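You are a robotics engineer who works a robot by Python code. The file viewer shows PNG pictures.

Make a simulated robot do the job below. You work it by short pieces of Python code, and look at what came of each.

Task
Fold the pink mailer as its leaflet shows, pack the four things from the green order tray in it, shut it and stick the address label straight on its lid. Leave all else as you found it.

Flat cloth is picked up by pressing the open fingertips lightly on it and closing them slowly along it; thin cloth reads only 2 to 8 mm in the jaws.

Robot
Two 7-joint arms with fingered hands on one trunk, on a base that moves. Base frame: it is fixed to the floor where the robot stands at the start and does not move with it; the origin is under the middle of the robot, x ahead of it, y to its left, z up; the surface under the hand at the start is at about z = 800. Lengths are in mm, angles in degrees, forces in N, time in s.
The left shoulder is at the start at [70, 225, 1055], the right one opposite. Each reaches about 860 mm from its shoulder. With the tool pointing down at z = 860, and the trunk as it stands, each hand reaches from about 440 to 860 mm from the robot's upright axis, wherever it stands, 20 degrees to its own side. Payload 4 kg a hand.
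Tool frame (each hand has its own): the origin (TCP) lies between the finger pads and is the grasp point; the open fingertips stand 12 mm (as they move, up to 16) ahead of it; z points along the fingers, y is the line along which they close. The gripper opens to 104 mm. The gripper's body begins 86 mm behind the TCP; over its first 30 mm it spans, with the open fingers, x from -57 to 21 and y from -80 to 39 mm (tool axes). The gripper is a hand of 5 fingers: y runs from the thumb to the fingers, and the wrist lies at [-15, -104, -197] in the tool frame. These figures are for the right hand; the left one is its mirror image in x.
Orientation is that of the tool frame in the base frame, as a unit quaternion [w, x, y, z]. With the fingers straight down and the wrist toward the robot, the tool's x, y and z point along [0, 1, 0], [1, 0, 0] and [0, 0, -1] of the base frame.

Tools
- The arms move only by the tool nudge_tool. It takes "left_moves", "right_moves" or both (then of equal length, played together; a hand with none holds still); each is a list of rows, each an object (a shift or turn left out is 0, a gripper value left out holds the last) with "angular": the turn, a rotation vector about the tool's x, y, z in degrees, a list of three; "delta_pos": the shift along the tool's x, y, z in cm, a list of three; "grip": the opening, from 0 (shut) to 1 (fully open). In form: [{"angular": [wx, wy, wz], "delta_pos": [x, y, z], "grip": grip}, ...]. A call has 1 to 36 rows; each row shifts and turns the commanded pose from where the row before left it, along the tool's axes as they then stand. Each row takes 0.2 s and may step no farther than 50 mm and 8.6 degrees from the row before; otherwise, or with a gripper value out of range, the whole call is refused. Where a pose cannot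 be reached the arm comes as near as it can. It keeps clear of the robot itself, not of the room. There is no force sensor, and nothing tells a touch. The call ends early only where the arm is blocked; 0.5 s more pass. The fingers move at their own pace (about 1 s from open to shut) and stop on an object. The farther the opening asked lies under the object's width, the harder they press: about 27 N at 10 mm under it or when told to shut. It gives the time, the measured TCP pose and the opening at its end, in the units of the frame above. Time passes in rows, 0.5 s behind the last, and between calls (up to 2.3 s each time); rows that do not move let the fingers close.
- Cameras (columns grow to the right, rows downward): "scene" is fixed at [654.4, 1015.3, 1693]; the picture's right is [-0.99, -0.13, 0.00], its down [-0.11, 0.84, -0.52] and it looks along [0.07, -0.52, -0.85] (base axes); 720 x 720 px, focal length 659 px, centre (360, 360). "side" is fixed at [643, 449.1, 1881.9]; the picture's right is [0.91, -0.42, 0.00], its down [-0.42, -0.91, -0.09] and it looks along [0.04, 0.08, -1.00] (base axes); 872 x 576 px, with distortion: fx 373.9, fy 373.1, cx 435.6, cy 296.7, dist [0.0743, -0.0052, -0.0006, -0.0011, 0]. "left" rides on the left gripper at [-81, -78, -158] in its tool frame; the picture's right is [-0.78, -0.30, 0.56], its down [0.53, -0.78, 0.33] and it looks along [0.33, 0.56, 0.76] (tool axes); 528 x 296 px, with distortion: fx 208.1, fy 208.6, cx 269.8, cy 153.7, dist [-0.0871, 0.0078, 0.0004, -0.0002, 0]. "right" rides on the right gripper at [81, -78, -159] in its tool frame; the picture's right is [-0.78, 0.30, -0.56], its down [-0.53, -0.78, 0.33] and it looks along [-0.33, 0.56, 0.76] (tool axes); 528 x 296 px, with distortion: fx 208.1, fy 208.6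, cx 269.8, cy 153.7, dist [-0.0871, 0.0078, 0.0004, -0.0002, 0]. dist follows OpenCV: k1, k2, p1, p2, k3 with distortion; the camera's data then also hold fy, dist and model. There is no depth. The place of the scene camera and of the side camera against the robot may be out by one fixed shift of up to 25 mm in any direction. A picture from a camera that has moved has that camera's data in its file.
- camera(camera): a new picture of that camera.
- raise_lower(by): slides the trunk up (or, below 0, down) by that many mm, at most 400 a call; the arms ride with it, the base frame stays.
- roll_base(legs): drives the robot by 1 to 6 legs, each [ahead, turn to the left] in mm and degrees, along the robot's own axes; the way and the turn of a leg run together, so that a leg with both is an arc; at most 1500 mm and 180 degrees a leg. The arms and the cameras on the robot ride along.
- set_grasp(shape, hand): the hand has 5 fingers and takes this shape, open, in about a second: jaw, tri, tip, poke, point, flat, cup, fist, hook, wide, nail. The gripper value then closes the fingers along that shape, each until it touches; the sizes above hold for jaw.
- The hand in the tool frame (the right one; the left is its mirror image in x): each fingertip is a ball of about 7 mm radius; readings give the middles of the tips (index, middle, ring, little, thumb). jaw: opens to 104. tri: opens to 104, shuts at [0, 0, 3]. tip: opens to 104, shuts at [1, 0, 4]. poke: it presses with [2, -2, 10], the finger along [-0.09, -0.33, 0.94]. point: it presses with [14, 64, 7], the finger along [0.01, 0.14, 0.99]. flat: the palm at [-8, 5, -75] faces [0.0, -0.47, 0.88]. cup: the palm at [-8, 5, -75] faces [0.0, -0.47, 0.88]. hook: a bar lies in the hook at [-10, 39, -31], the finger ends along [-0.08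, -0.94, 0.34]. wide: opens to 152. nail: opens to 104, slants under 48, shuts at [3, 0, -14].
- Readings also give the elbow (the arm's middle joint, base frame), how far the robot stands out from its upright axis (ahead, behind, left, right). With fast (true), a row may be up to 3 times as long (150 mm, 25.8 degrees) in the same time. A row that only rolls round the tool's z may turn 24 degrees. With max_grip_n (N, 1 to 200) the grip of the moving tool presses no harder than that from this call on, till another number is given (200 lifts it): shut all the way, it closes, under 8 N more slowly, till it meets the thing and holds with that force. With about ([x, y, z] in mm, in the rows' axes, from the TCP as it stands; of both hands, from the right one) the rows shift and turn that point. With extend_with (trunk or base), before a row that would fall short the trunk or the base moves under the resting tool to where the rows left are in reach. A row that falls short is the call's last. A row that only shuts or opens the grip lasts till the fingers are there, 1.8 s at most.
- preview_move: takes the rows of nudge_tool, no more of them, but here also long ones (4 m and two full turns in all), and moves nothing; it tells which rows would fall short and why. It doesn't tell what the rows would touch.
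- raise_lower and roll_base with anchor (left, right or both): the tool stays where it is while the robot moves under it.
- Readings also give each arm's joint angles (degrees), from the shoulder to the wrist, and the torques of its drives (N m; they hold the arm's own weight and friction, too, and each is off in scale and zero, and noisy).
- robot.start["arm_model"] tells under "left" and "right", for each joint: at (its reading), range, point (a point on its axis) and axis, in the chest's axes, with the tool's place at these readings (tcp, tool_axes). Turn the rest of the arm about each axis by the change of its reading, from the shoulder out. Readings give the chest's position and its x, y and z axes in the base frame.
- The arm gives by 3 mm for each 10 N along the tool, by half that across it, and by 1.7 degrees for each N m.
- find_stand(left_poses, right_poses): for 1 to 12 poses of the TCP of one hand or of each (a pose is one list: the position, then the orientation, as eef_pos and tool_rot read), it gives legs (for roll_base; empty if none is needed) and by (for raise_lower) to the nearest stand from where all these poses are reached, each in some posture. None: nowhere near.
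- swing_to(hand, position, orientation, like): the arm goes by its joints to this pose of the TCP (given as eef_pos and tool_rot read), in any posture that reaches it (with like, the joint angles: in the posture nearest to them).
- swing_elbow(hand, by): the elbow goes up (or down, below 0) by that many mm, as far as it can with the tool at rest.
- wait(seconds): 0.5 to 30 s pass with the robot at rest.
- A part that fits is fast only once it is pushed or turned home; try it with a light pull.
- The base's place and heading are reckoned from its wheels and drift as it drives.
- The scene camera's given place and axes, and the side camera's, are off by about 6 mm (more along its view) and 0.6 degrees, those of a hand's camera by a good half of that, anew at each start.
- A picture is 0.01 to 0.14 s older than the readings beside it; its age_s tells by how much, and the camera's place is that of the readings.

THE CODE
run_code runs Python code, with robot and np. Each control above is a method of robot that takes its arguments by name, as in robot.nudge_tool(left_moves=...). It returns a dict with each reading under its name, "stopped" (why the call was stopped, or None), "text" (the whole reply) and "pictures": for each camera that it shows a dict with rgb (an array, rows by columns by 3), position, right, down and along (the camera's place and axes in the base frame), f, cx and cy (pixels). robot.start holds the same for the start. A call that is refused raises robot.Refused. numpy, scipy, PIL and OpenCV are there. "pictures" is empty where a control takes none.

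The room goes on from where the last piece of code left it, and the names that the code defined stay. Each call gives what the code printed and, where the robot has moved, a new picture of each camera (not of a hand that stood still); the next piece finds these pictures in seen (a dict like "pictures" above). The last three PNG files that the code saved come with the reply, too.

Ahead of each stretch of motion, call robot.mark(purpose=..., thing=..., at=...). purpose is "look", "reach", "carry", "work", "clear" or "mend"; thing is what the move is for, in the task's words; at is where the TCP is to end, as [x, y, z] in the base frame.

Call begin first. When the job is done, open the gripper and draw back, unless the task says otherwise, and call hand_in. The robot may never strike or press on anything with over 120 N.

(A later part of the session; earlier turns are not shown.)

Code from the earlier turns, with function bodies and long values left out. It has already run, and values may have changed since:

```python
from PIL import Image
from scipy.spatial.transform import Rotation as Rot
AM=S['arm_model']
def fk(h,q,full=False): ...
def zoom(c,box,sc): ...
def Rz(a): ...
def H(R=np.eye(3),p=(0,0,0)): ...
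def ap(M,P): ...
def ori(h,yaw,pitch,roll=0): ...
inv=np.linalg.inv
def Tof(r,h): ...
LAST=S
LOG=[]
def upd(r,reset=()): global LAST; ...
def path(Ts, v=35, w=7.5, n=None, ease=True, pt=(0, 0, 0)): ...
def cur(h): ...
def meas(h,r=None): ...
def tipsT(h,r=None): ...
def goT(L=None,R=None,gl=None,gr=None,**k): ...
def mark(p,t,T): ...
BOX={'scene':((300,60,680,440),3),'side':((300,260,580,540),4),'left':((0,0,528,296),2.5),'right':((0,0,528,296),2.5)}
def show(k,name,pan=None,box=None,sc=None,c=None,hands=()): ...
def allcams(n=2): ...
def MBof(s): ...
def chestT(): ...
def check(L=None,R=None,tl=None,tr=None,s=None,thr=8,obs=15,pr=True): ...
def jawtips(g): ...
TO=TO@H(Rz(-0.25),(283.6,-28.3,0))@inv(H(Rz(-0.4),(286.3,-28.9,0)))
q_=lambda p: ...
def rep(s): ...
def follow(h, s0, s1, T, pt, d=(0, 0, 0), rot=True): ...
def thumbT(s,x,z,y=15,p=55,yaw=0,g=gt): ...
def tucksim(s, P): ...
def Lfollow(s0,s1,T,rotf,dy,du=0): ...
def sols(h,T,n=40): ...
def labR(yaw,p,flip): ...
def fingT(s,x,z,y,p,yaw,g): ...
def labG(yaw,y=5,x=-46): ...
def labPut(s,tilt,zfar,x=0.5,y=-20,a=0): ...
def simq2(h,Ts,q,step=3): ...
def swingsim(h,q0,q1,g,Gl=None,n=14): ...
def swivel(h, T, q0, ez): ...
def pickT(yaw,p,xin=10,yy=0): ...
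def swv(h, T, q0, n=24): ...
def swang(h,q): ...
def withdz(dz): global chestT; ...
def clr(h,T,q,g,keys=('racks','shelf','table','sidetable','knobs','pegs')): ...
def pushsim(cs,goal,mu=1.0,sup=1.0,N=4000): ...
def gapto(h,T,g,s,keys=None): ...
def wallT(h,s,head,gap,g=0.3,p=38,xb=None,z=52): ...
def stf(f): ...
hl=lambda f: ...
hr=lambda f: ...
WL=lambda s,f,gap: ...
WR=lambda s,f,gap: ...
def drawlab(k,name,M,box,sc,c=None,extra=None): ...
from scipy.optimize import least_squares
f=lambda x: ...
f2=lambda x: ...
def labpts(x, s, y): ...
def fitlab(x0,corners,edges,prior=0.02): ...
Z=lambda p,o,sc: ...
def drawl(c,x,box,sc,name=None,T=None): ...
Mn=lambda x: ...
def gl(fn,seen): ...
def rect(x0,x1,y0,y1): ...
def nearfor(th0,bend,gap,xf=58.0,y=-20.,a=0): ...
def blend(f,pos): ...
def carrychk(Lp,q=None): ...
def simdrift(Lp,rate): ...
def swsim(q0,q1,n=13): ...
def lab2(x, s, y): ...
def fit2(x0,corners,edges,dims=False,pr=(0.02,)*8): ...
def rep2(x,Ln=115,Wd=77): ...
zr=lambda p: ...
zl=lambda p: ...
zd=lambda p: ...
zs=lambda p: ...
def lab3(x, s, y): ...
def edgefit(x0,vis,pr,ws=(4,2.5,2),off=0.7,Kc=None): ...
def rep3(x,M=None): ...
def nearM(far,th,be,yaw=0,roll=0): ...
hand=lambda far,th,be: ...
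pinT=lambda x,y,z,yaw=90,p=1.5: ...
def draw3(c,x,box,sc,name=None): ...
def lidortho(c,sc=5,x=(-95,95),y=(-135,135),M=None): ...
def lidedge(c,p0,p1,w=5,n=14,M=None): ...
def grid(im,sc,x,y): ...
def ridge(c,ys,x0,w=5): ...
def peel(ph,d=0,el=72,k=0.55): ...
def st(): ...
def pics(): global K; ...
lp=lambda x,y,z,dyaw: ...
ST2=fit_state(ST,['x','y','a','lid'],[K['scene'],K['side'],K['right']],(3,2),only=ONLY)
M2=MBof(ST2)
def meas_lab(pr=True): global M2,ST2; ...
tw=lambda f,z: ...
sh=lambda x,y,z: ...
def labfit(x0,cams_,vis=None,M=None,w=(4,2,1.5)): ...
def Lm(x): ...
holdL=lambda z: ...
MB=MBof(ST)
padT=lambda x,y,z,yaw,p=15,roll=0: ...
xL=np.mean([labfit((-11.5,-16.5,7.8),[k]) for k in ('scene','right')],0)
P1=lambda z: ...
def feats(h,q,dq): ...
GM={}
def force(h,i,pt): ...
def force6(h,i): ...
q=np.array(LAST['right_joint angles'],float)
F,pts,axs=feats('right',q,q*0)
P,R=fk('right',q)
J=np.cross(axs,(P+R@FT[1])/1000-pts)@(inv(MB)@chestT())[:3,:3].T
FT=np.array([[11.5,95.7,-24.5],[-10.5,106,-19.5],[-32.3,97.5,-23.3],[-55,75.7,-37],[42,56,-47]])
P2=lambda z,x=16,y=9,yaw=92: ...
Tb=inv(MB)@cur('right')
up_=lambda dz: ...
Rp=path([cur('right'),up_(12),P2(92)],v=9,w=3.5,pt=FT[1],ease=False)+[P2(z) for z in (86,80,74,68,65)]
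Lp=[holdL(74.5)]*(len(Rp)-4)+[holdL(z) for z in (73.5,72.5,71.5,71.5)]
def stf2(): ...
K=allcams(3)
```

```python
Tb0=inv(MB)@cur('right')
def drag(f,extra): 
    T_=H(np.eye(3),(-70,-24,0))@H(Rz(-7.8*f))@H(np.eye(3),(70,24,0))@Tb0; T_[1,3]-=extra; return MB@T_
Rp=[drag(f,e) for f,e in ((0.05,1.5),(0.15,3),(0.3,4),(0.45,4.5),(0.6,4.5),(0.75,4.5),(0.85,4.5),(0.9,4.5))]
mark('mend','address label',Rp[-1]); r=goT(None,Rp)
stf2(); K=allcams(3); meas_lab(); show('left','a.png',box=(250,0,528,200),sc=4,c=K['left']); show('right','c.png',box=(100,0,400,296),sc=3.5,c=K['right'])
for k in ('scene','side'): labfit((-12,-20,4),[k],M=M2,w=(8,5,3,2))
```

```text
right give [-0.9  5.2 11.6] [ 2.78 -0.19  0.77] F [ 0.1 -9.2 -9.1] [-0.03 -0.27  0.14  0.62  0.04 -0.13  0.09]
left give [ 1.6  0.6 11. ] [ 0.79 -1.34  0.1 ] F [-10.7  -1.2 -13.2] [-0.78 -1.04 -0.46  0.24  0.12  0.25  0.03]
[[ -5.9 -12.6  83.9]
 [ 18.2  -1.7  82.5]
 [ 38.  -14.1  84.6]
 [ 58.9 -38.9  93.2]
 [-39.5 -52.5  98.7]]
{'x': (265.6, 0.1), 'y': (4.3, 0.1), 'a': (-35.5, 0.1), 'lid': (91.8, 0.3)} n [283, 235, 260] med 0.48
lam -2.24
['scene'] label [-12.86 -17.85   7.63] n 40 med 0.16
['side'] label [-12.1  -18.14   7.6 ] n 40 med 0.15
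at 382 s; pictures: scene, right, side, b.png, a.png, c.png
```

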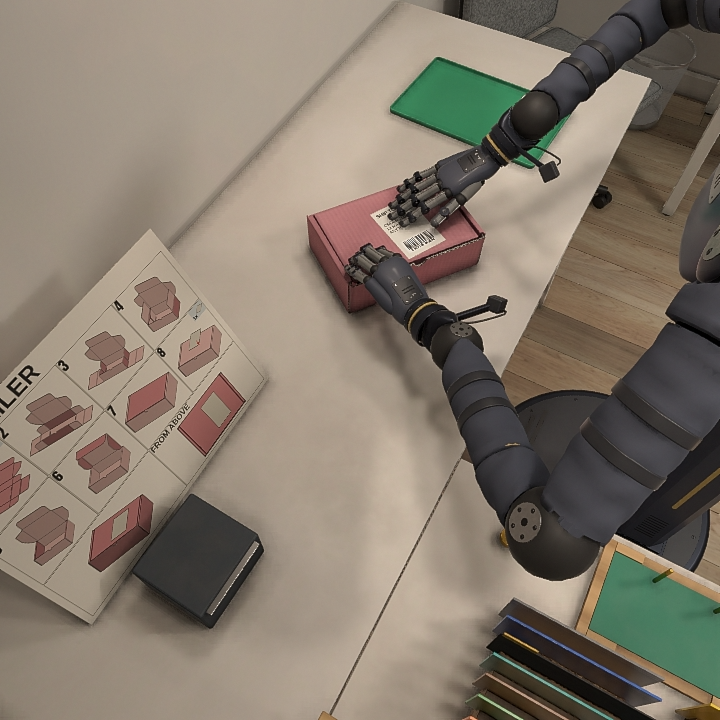

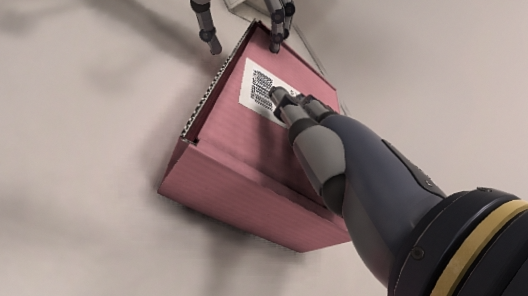

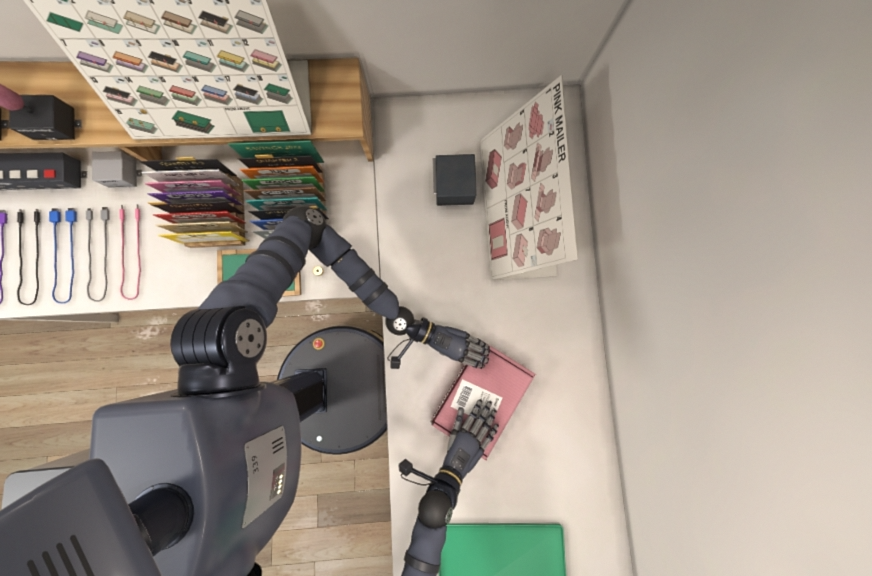

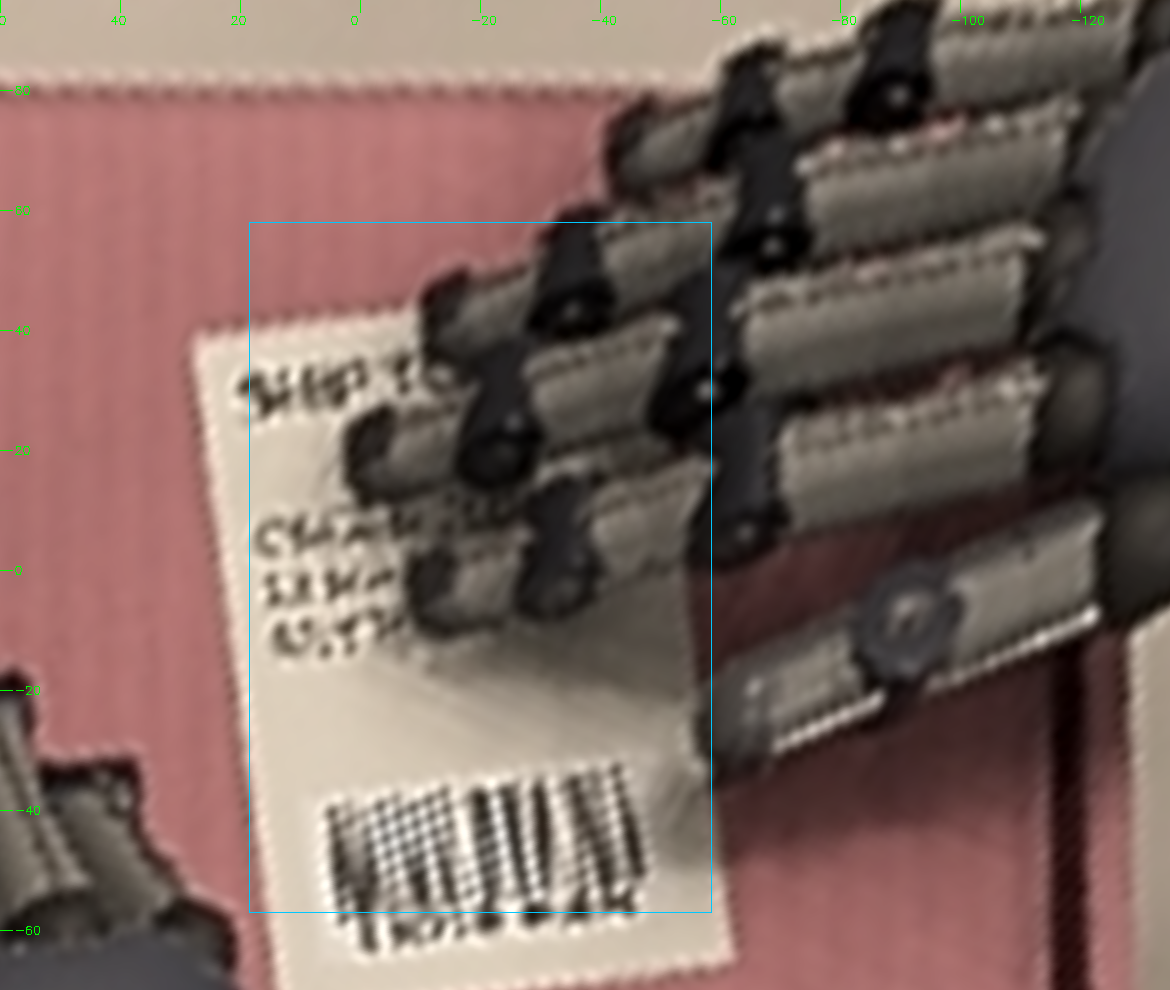

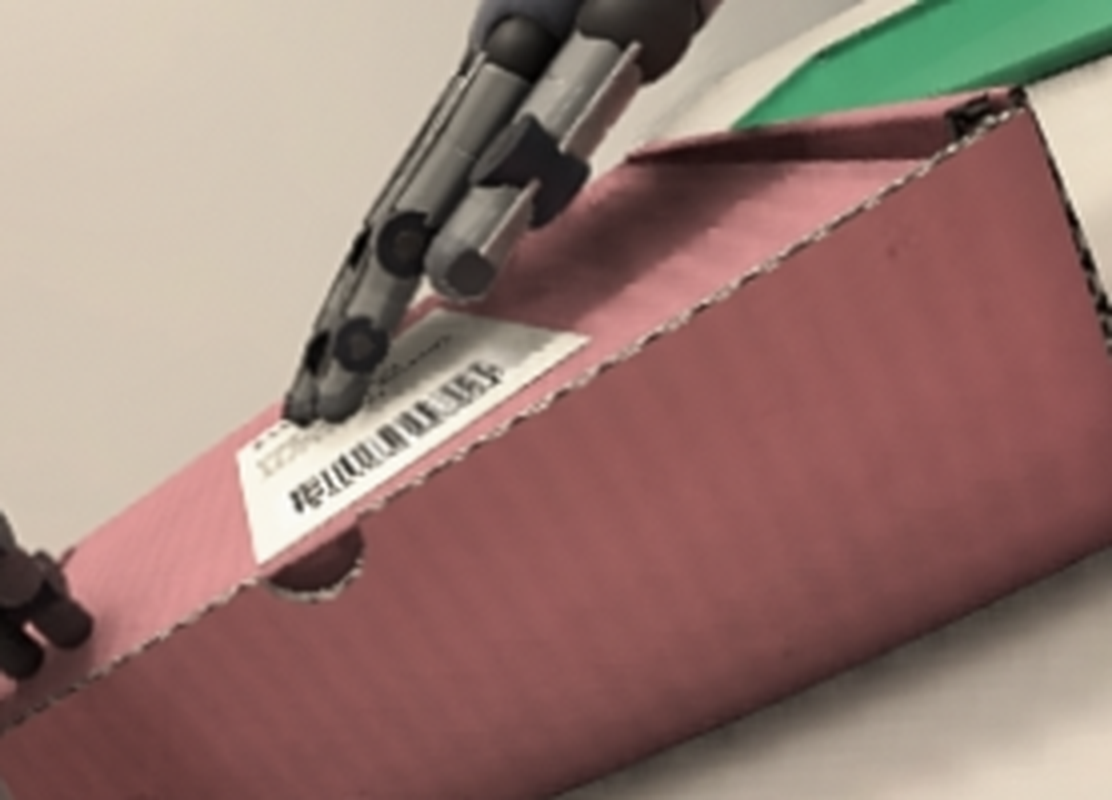

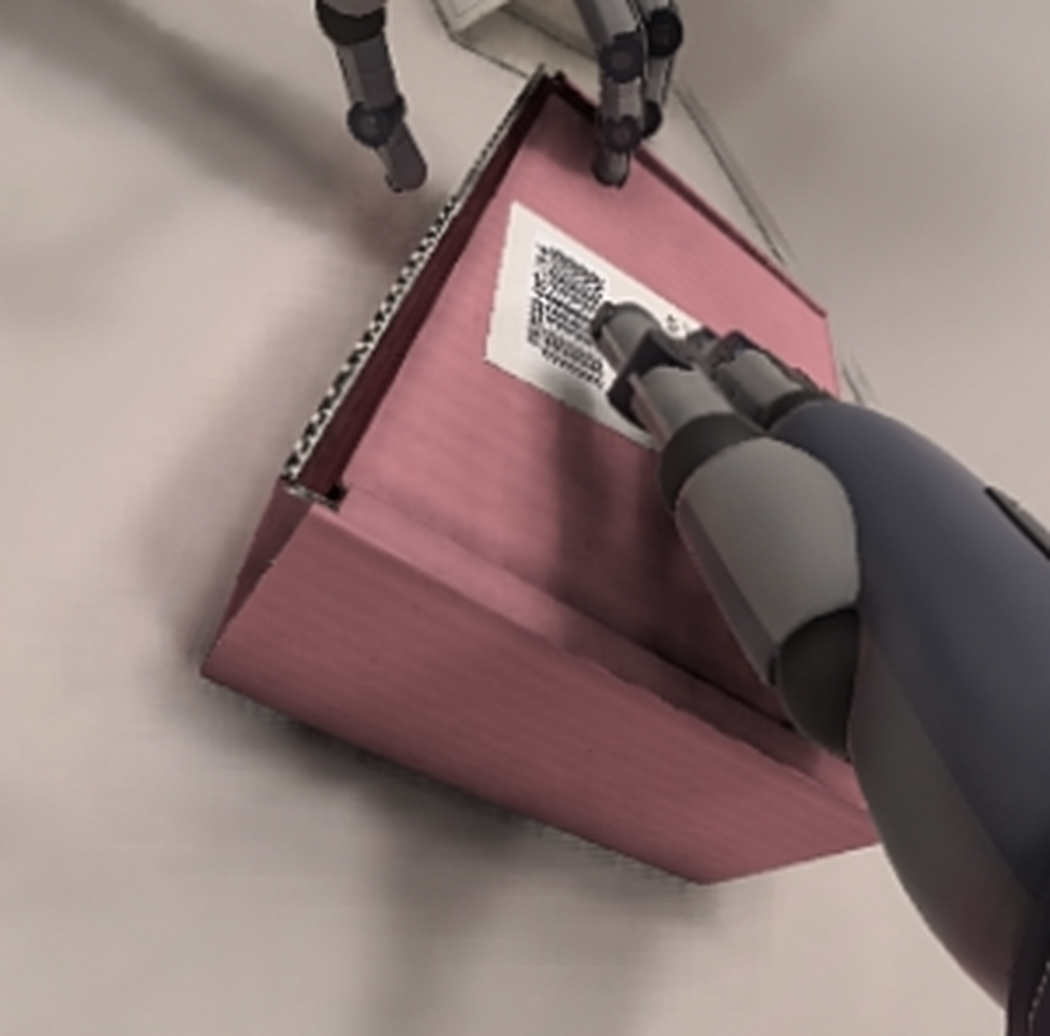

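```python
ST=dict(ST2,lid=91.7); MB=MBof(ST)
Tb=inv(MB)@cur('right')
HN=MB@H(ori('right',90,8),(-50,-52,112))
Rp=path([cur('right'),MB@H(Tb[:3,:3],Tb[:3,3]+[0,4,22]),MB@H(Tb[:3,:3],Tb[:3,3]+[-8,6,50]),MB@H(ori('right',88,8),(-45,-70,114))],v=22)
Lp=[holdL(z) for z in (72,73,74,75)]
check(Lp,Rp,tl=jawtips(0.6),tr=FT,s=None,obs=20)
mark('mend','address label',HN); r=goT(Lp,Rp)
r=upd(robot.set_grasp(shape='nail',hand='right')); print(LAST['right_fingertips'],LAST['right_gripper_width'])
r=goT(None,path([cur('right'),HN],n=3),gr=0.4); print(LAST['right_fingertips'],LAST['right_gripper_width'])
K=allcams(3); print(ap(inv(MB),tipsT('right')).round(1))
show('left','a.png',box=(290,0,470,160),sc=6.5,c=K['left']); show('right','b.png',box=(170,90,350,270),sc=6,c=K['right']); show('scene','c.png',box=(340,150,500,300),sc=6.5,c=K['scene']);
```

```text
end q {'left': [14, 51, -57, 108, 125, 23, -79], 'right': [66, 37, -92, 115, 39, -45, 39]}
[[0.2, 58.8, 1.6], [-9.4, -4.5, -42.0], [-24.8, -7.3, -48.9], [-37.1, -8.3, -56.7], [11.0, -53.2, 4.3]] 99.6
[[0.1, 30.4, -9.1], [-10.1, -3.1, -48.1], [-24.9, -6.4, -55.2], [-35.9, -8.3, -62.4], [0.6, -29.6, -11.8]] 53.6
[[-50.7 -22.9 126.6]
 [-40.5 -61.6 160.3]
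 [-25.7 -65.9 166.9]
 [-14.7 -68.9 173.7]
 [-51.3 -82.6 120.6]]
at 387 s; pictures: scene, right, side, a.png, b.png, c.png
```

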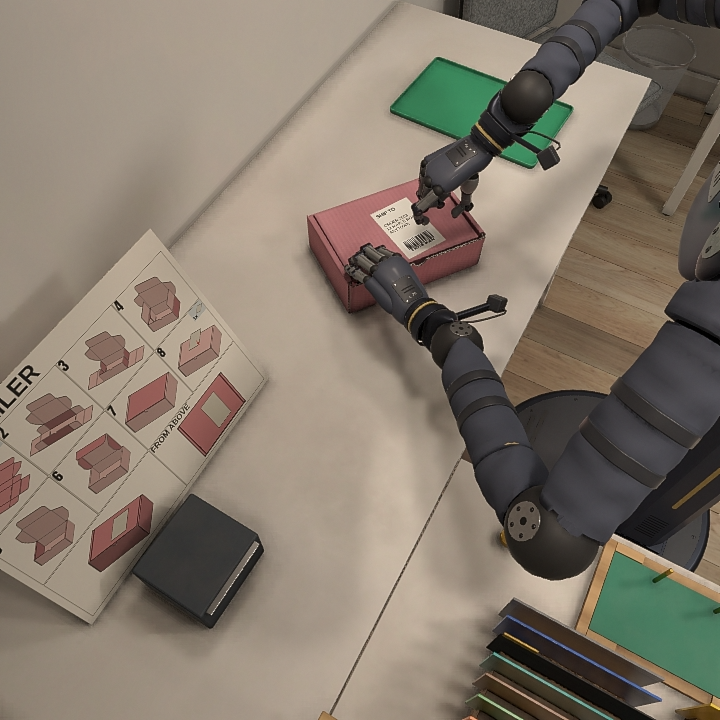

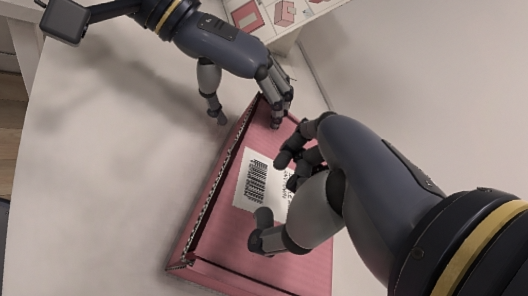

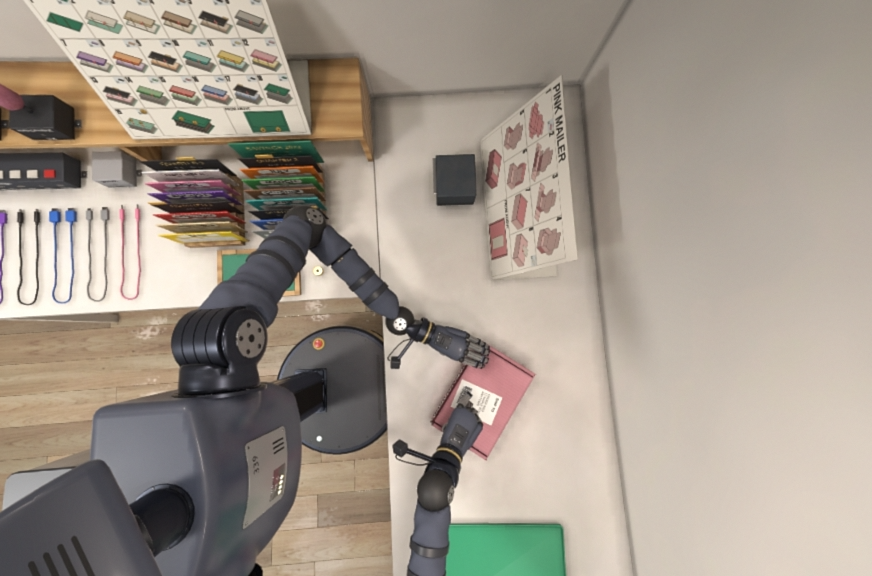

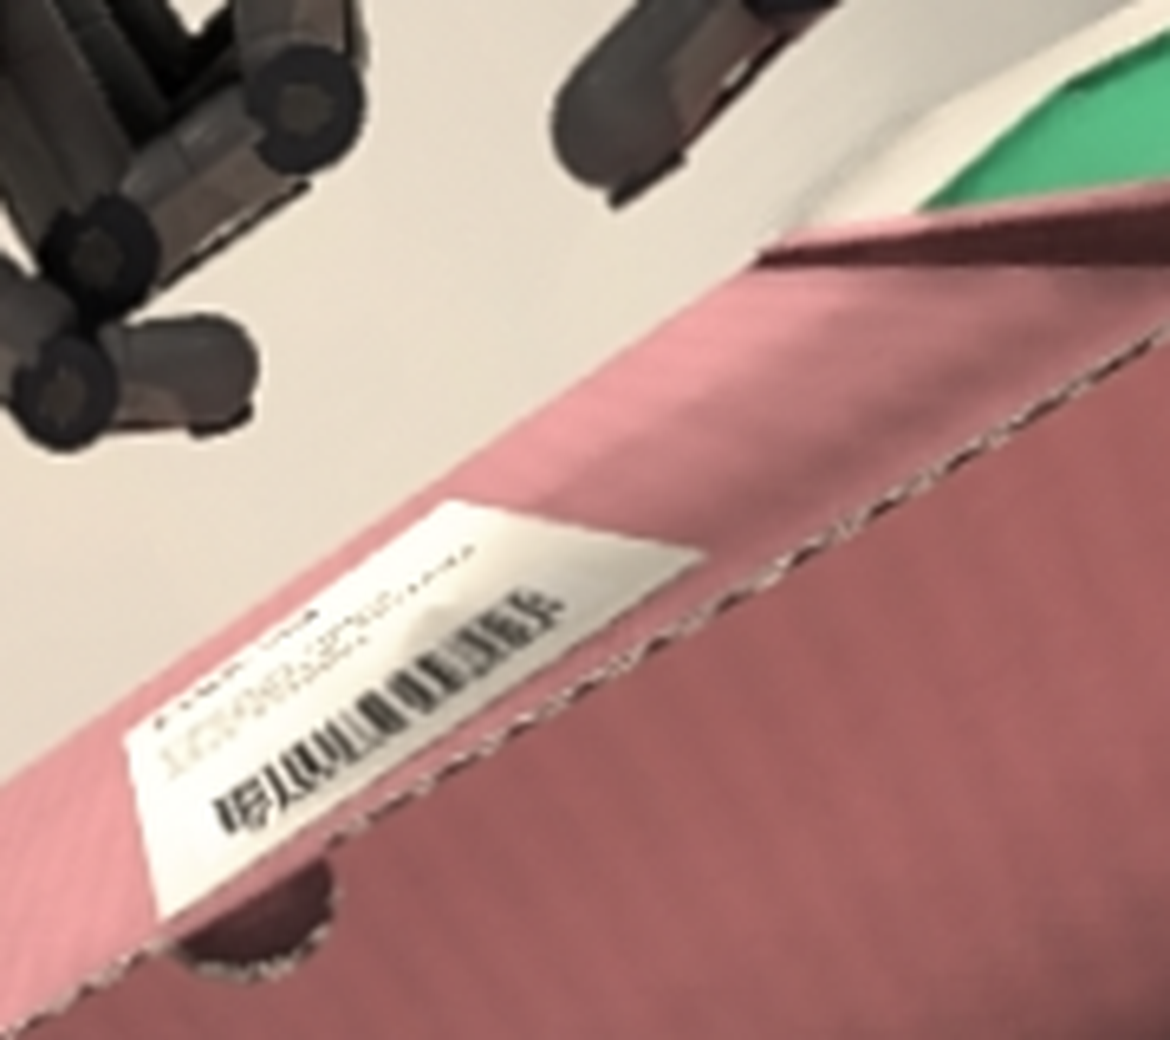

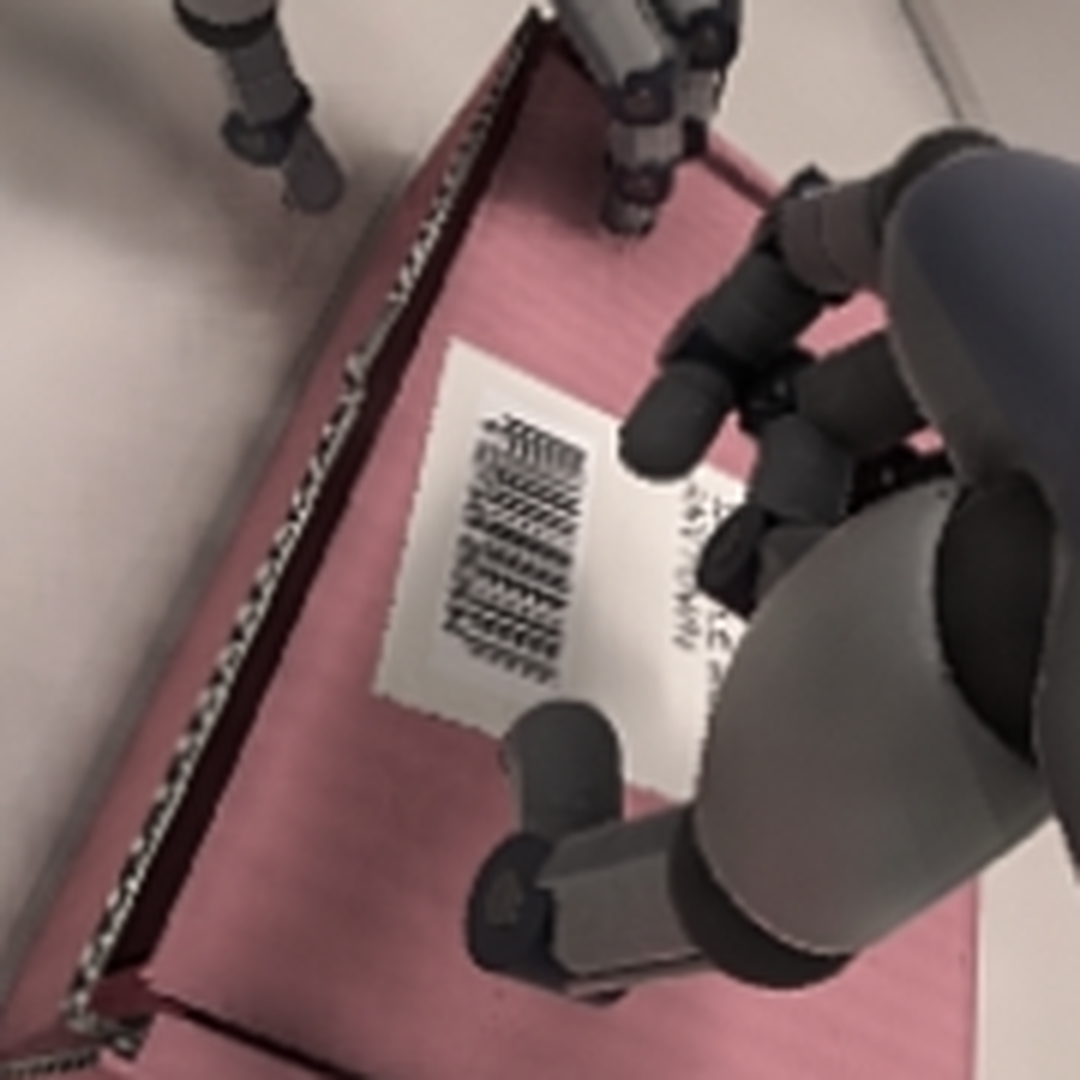

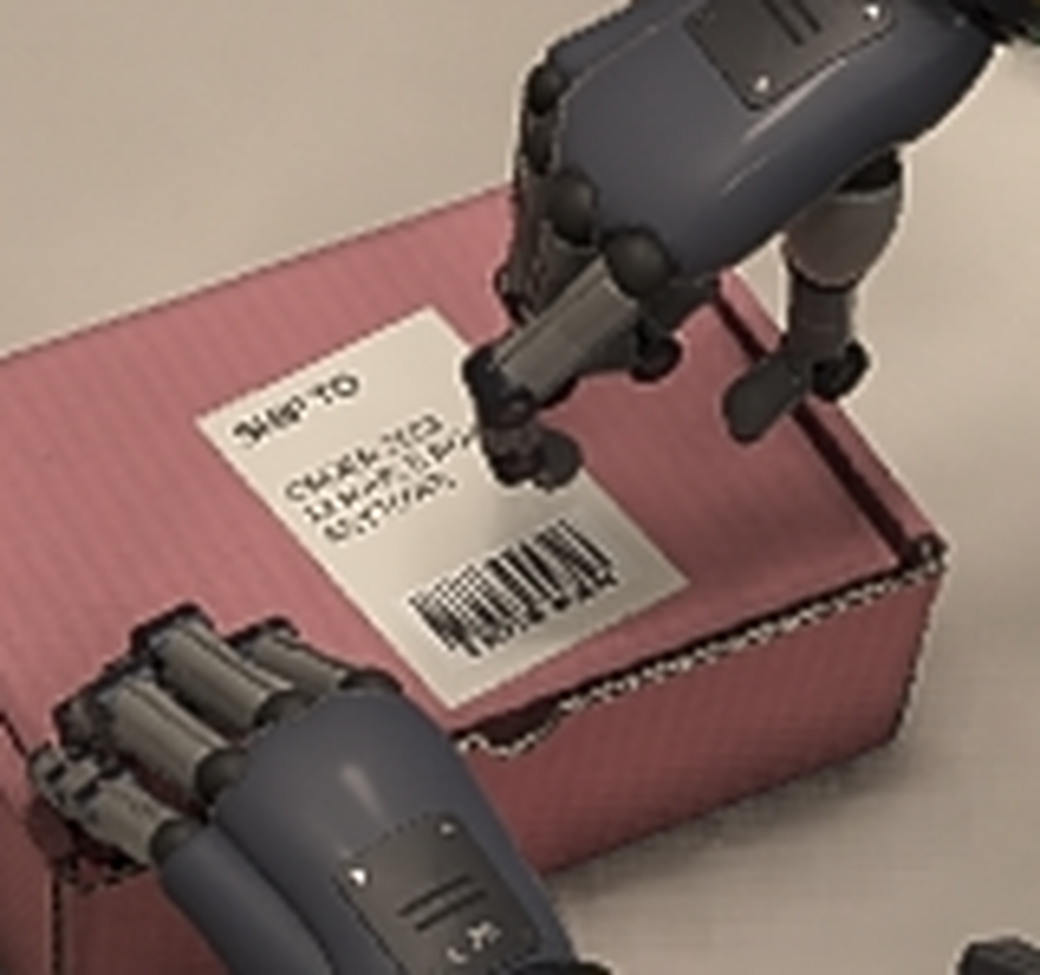

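```python
K=allcams(2)
show('scene','a.png',c=K['scene'])
Image.fromarray(zoom(K['right'],(0,0,528,296),2.5)).save('b.png')
Image.fromarray(zoom(K['left'],(0,0,528,296),2.5)).save('c.png')
stf2()
print(BOX)
```

```text
right give [-0.7  0.4  1.2] [ 0.31  0.05 -0.02] F [-0.6 -4.2  2.1] [-0.97 -0.08  0.39  0.49 -0.18 -0.03  0.08]
left give [1.7 0.2 8. ] [ 0.7  -1.06  0.2 ] F [ -7.9  -1.3 -11.5] [-0.65 -0.88 -0.5   0.22  0.14  0.22  0.04]
[[-50.7 -22.9 126.6]
 [-40.5 -61.6 160.3]
 [-25.7 -65.9 166.9]
 [-14.7 -68.9 173.7]
 [-51.3 -82.6 120.6]]
{'scene': ((300, 60, 680, 440), 3), 'side': ((330, 280, 610, 560), 3), 'left': ((0, 0, 528, 296), 2.5), 'right': ((0, 0, 528, 296), 2.5)}
at 387 s; pictures: a.png, b.png, c.png
```

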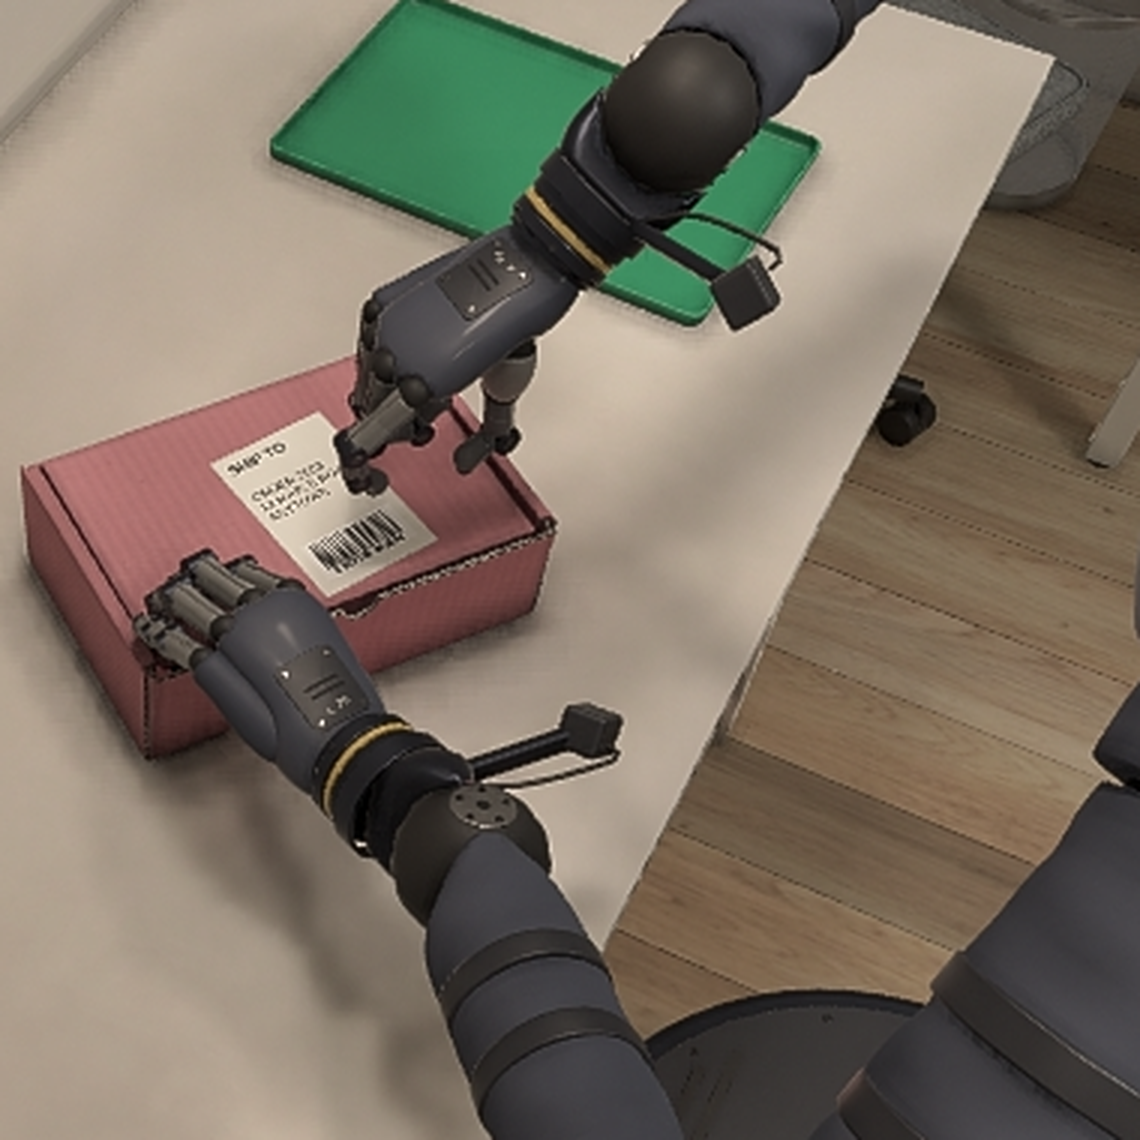

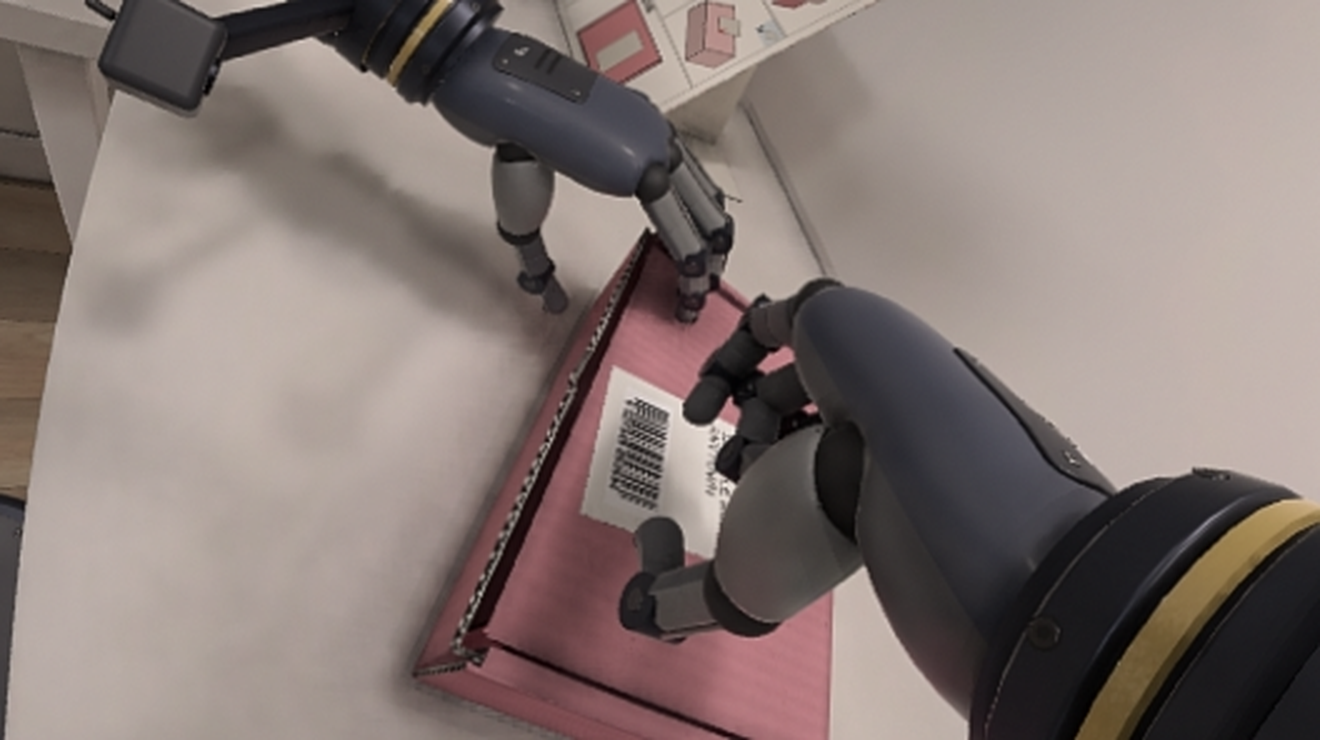

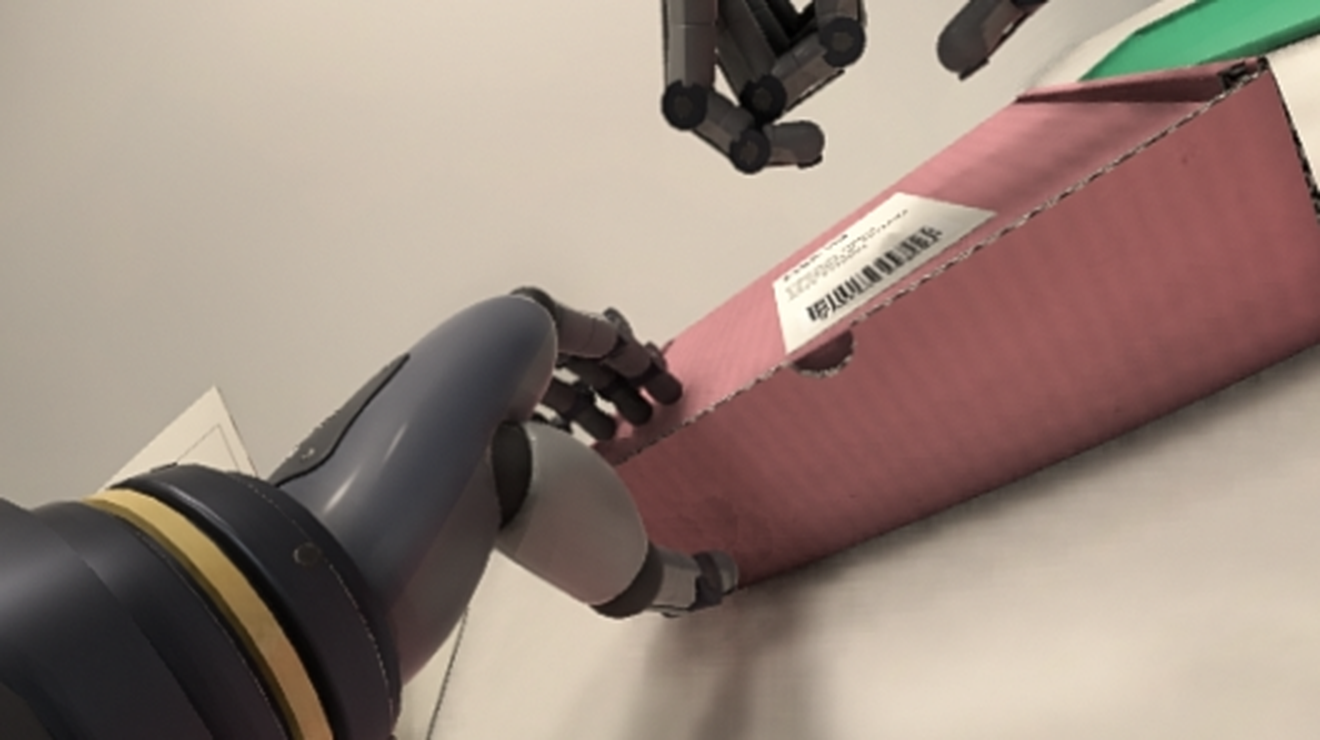

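```python
nailT=lambda x,y,z,p=8,yaw=90:MB@H(ori('right',yaw,p),(x,y,z))
T1=nailT(-56,-43,84); T2=nailT(-56,-43,71)
mark('mend','address label: thumbnail beside its loose tab',T2)
r=goT(R=path([cur('right'),T1],v=18)+path([T1,T2],v=5)+[T2])
stf2()
K=allcams(2)
show('left','a.png',box=(250,30,450,160),sc=6,c=K['left'])
show('right','b.png',box=(180,110,360,290),sc=6,c=K['right'])
```

```text
right give [-0.5  2.   2.8] [ 0.31  0.05 -0.02] F [-1.2 -0.  -1.2] [-0.19 -0.3   0.16  0.44 -0.1  -0.13  0.05]
left give [ 4.  -1.9  7. ] [ 0.58 -0.92  0.28] F [ -6.1  -0.8 -11.4] [-0.39 -0.64 -0.83  0.19  0.15  0.18  0.02]
[[-57.2 -15.4  91.6]
 [-47.6 -51.3 119.6]
 [-31.5 -55.3 127.5]
 [-20.5 -58.2 134.3]
 [-57.7 -70.3  84. ]]
at 388 s; pictures: scene, right, side, a.png, b.png
```

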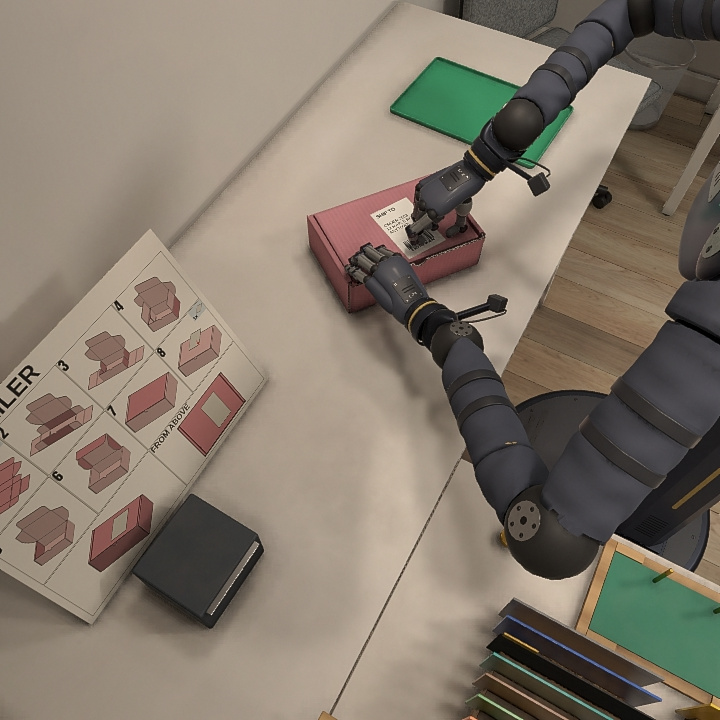

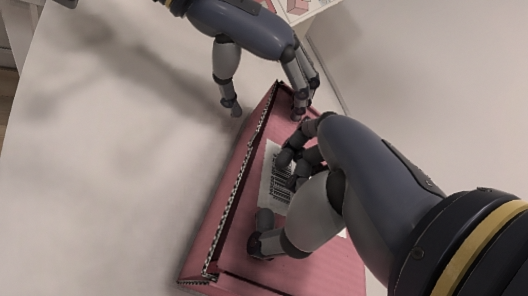

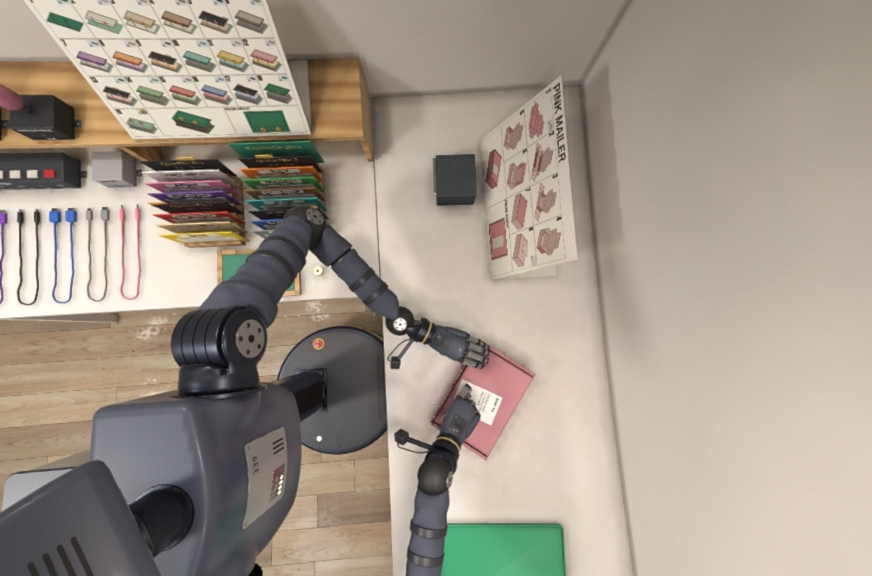

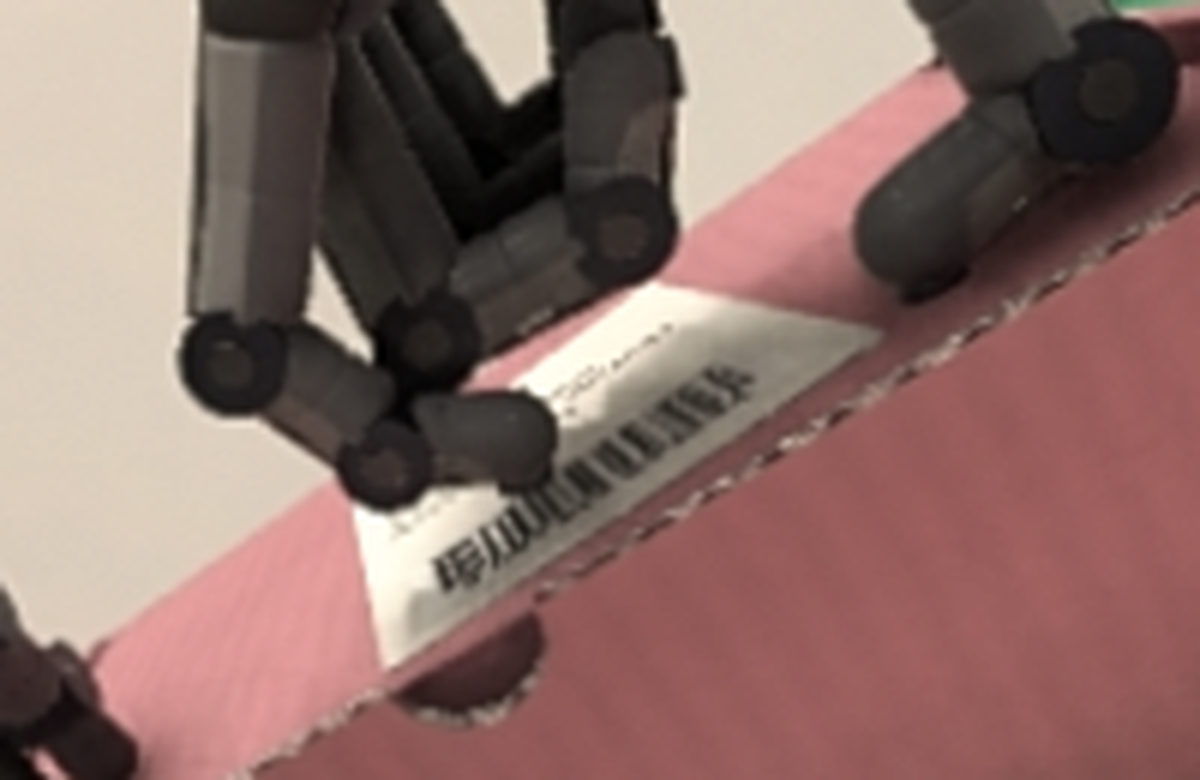

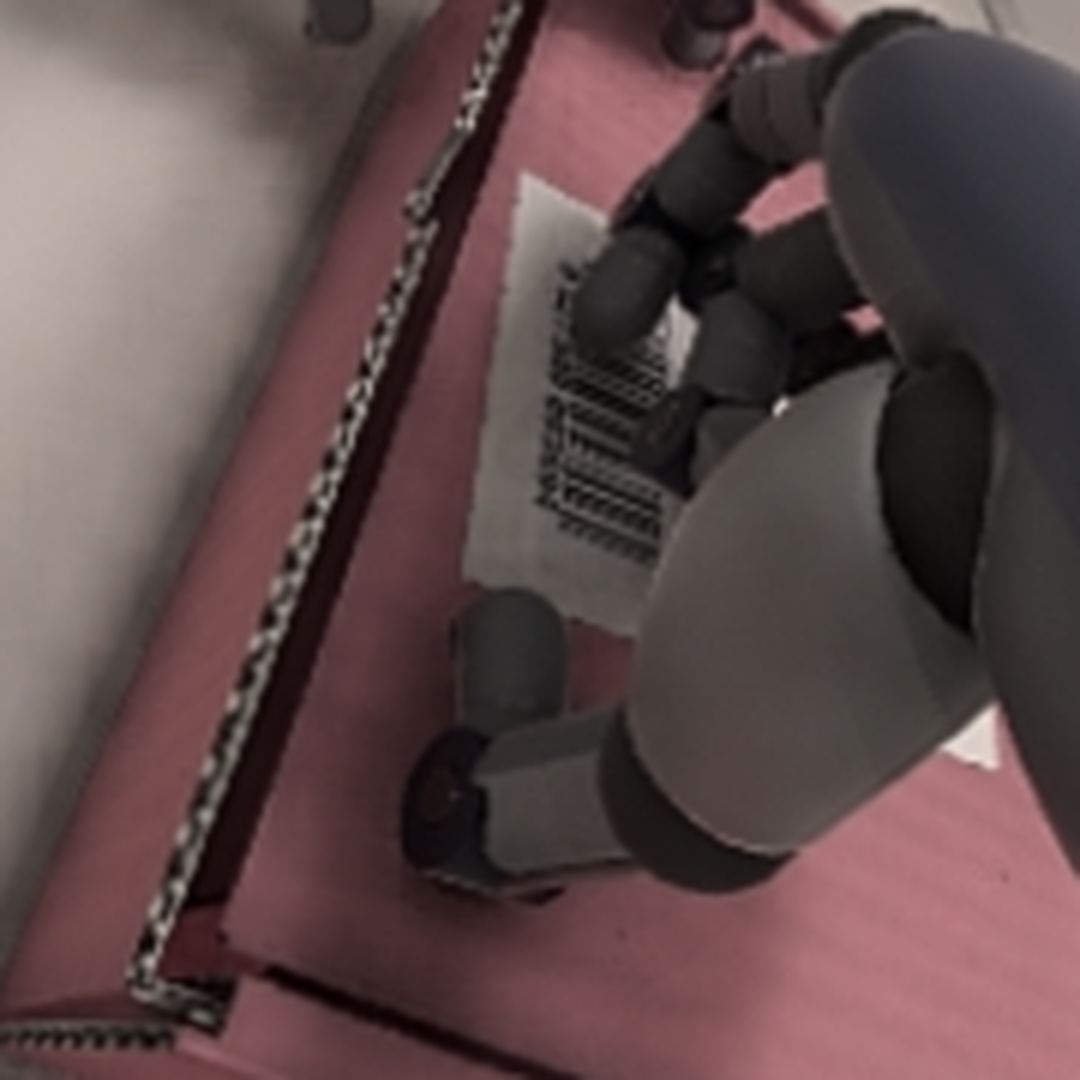

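```python
print(LAST['right_fingertips'],LAST['right_gripper_width'])
print(LOG[-2][0]['right_fingertips'],LOG[-2][0]['right_gripper_width'])
print(LAST['text'])
show('left','a.png',box=(290,45,430,135),sc=9,c=K['left'])
show('scene','b.png',box=(390,195,490,265),sc=11,c=K['scene'])
```

```text
[[0.8, 27.9, -13.9], [-8.8, -3.6, -46.8], [-24.9, -6.4, -55.2], [-35.9, -8.3, -62.4], [1.2, -27.6, -14.3]] 40.8
[[0.1, 30.4, -9.1], [-10.1, -3.1, -48.1], [-24.9, -6.4, -55.2], [-35.9, -8.3, -62.4], [0.6, -29.6, -11.8]] 53.6
time: 388.3
left_eef_pos: [694.2, 362.9, 860.8]
left_tool_rot: [0.326, 0.876, 0.332, 0.128]
left_gripper_width: 62.0
left_shape: jaw
left_fingertips: [[-6.5, 38.1, 3.7], [10.5, 37.0, 3.8], [28.0, 39.4, 0.1], [42.9, 41.5, -13.0], [-0.7, -39.0, 3.2]]
left_joint angles: [13.9, 51.1, -56.4, 108.8, 123.9, 24.0, -78.4]
left_joint torques: [4.1, 9.79, -0.16, 1.48, 0.5, -0.2, -0.23]
left_elbow: [467.5, 803.8, 1040.8]
right_eef_pos: [613.1, 281.2, 874.5]
right_tool_rot: [0.034, 0.473, 0.878, 0.064]
right_gripper_width: 40.8
right_shape: nail
right_fingertips: [[0.8, 27.9, -13.9], [-8.8, -3.6, -46.8], [-24.9, -6.4, -55.2], [-35.9, -8.3, -62.4], [1.2, -27.6, -14.3]]
right_joint angles: [61.7, 30.5, -92.9, 107.1, 35.4, -41.6, 37.5]
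right_joint torques: [13.85, -0.51, 6.25, 2.43, -0.38, 0.7, 0.21]
right_elbow: [332.3, -52.1, 1108.7]
right joints allow a turn about the tool's z of: [100.0, -20.0]
trunk travel left (down, up): [-745.0, 195.0]
robot x, y, heading: [171.9, 418.5, -21.8]
stands out: [559.0, 270.0, 550.0, 438.0]
chest position: [166.1, 420.1, 1250.2]
chest axes: [[0.9277, -0.3734, 0.001], [0.3734, 0.9277, 0.0007], [-0.0012, -0.0002, 1.0]]
at 388 s; pictures: a.png, b.png
```

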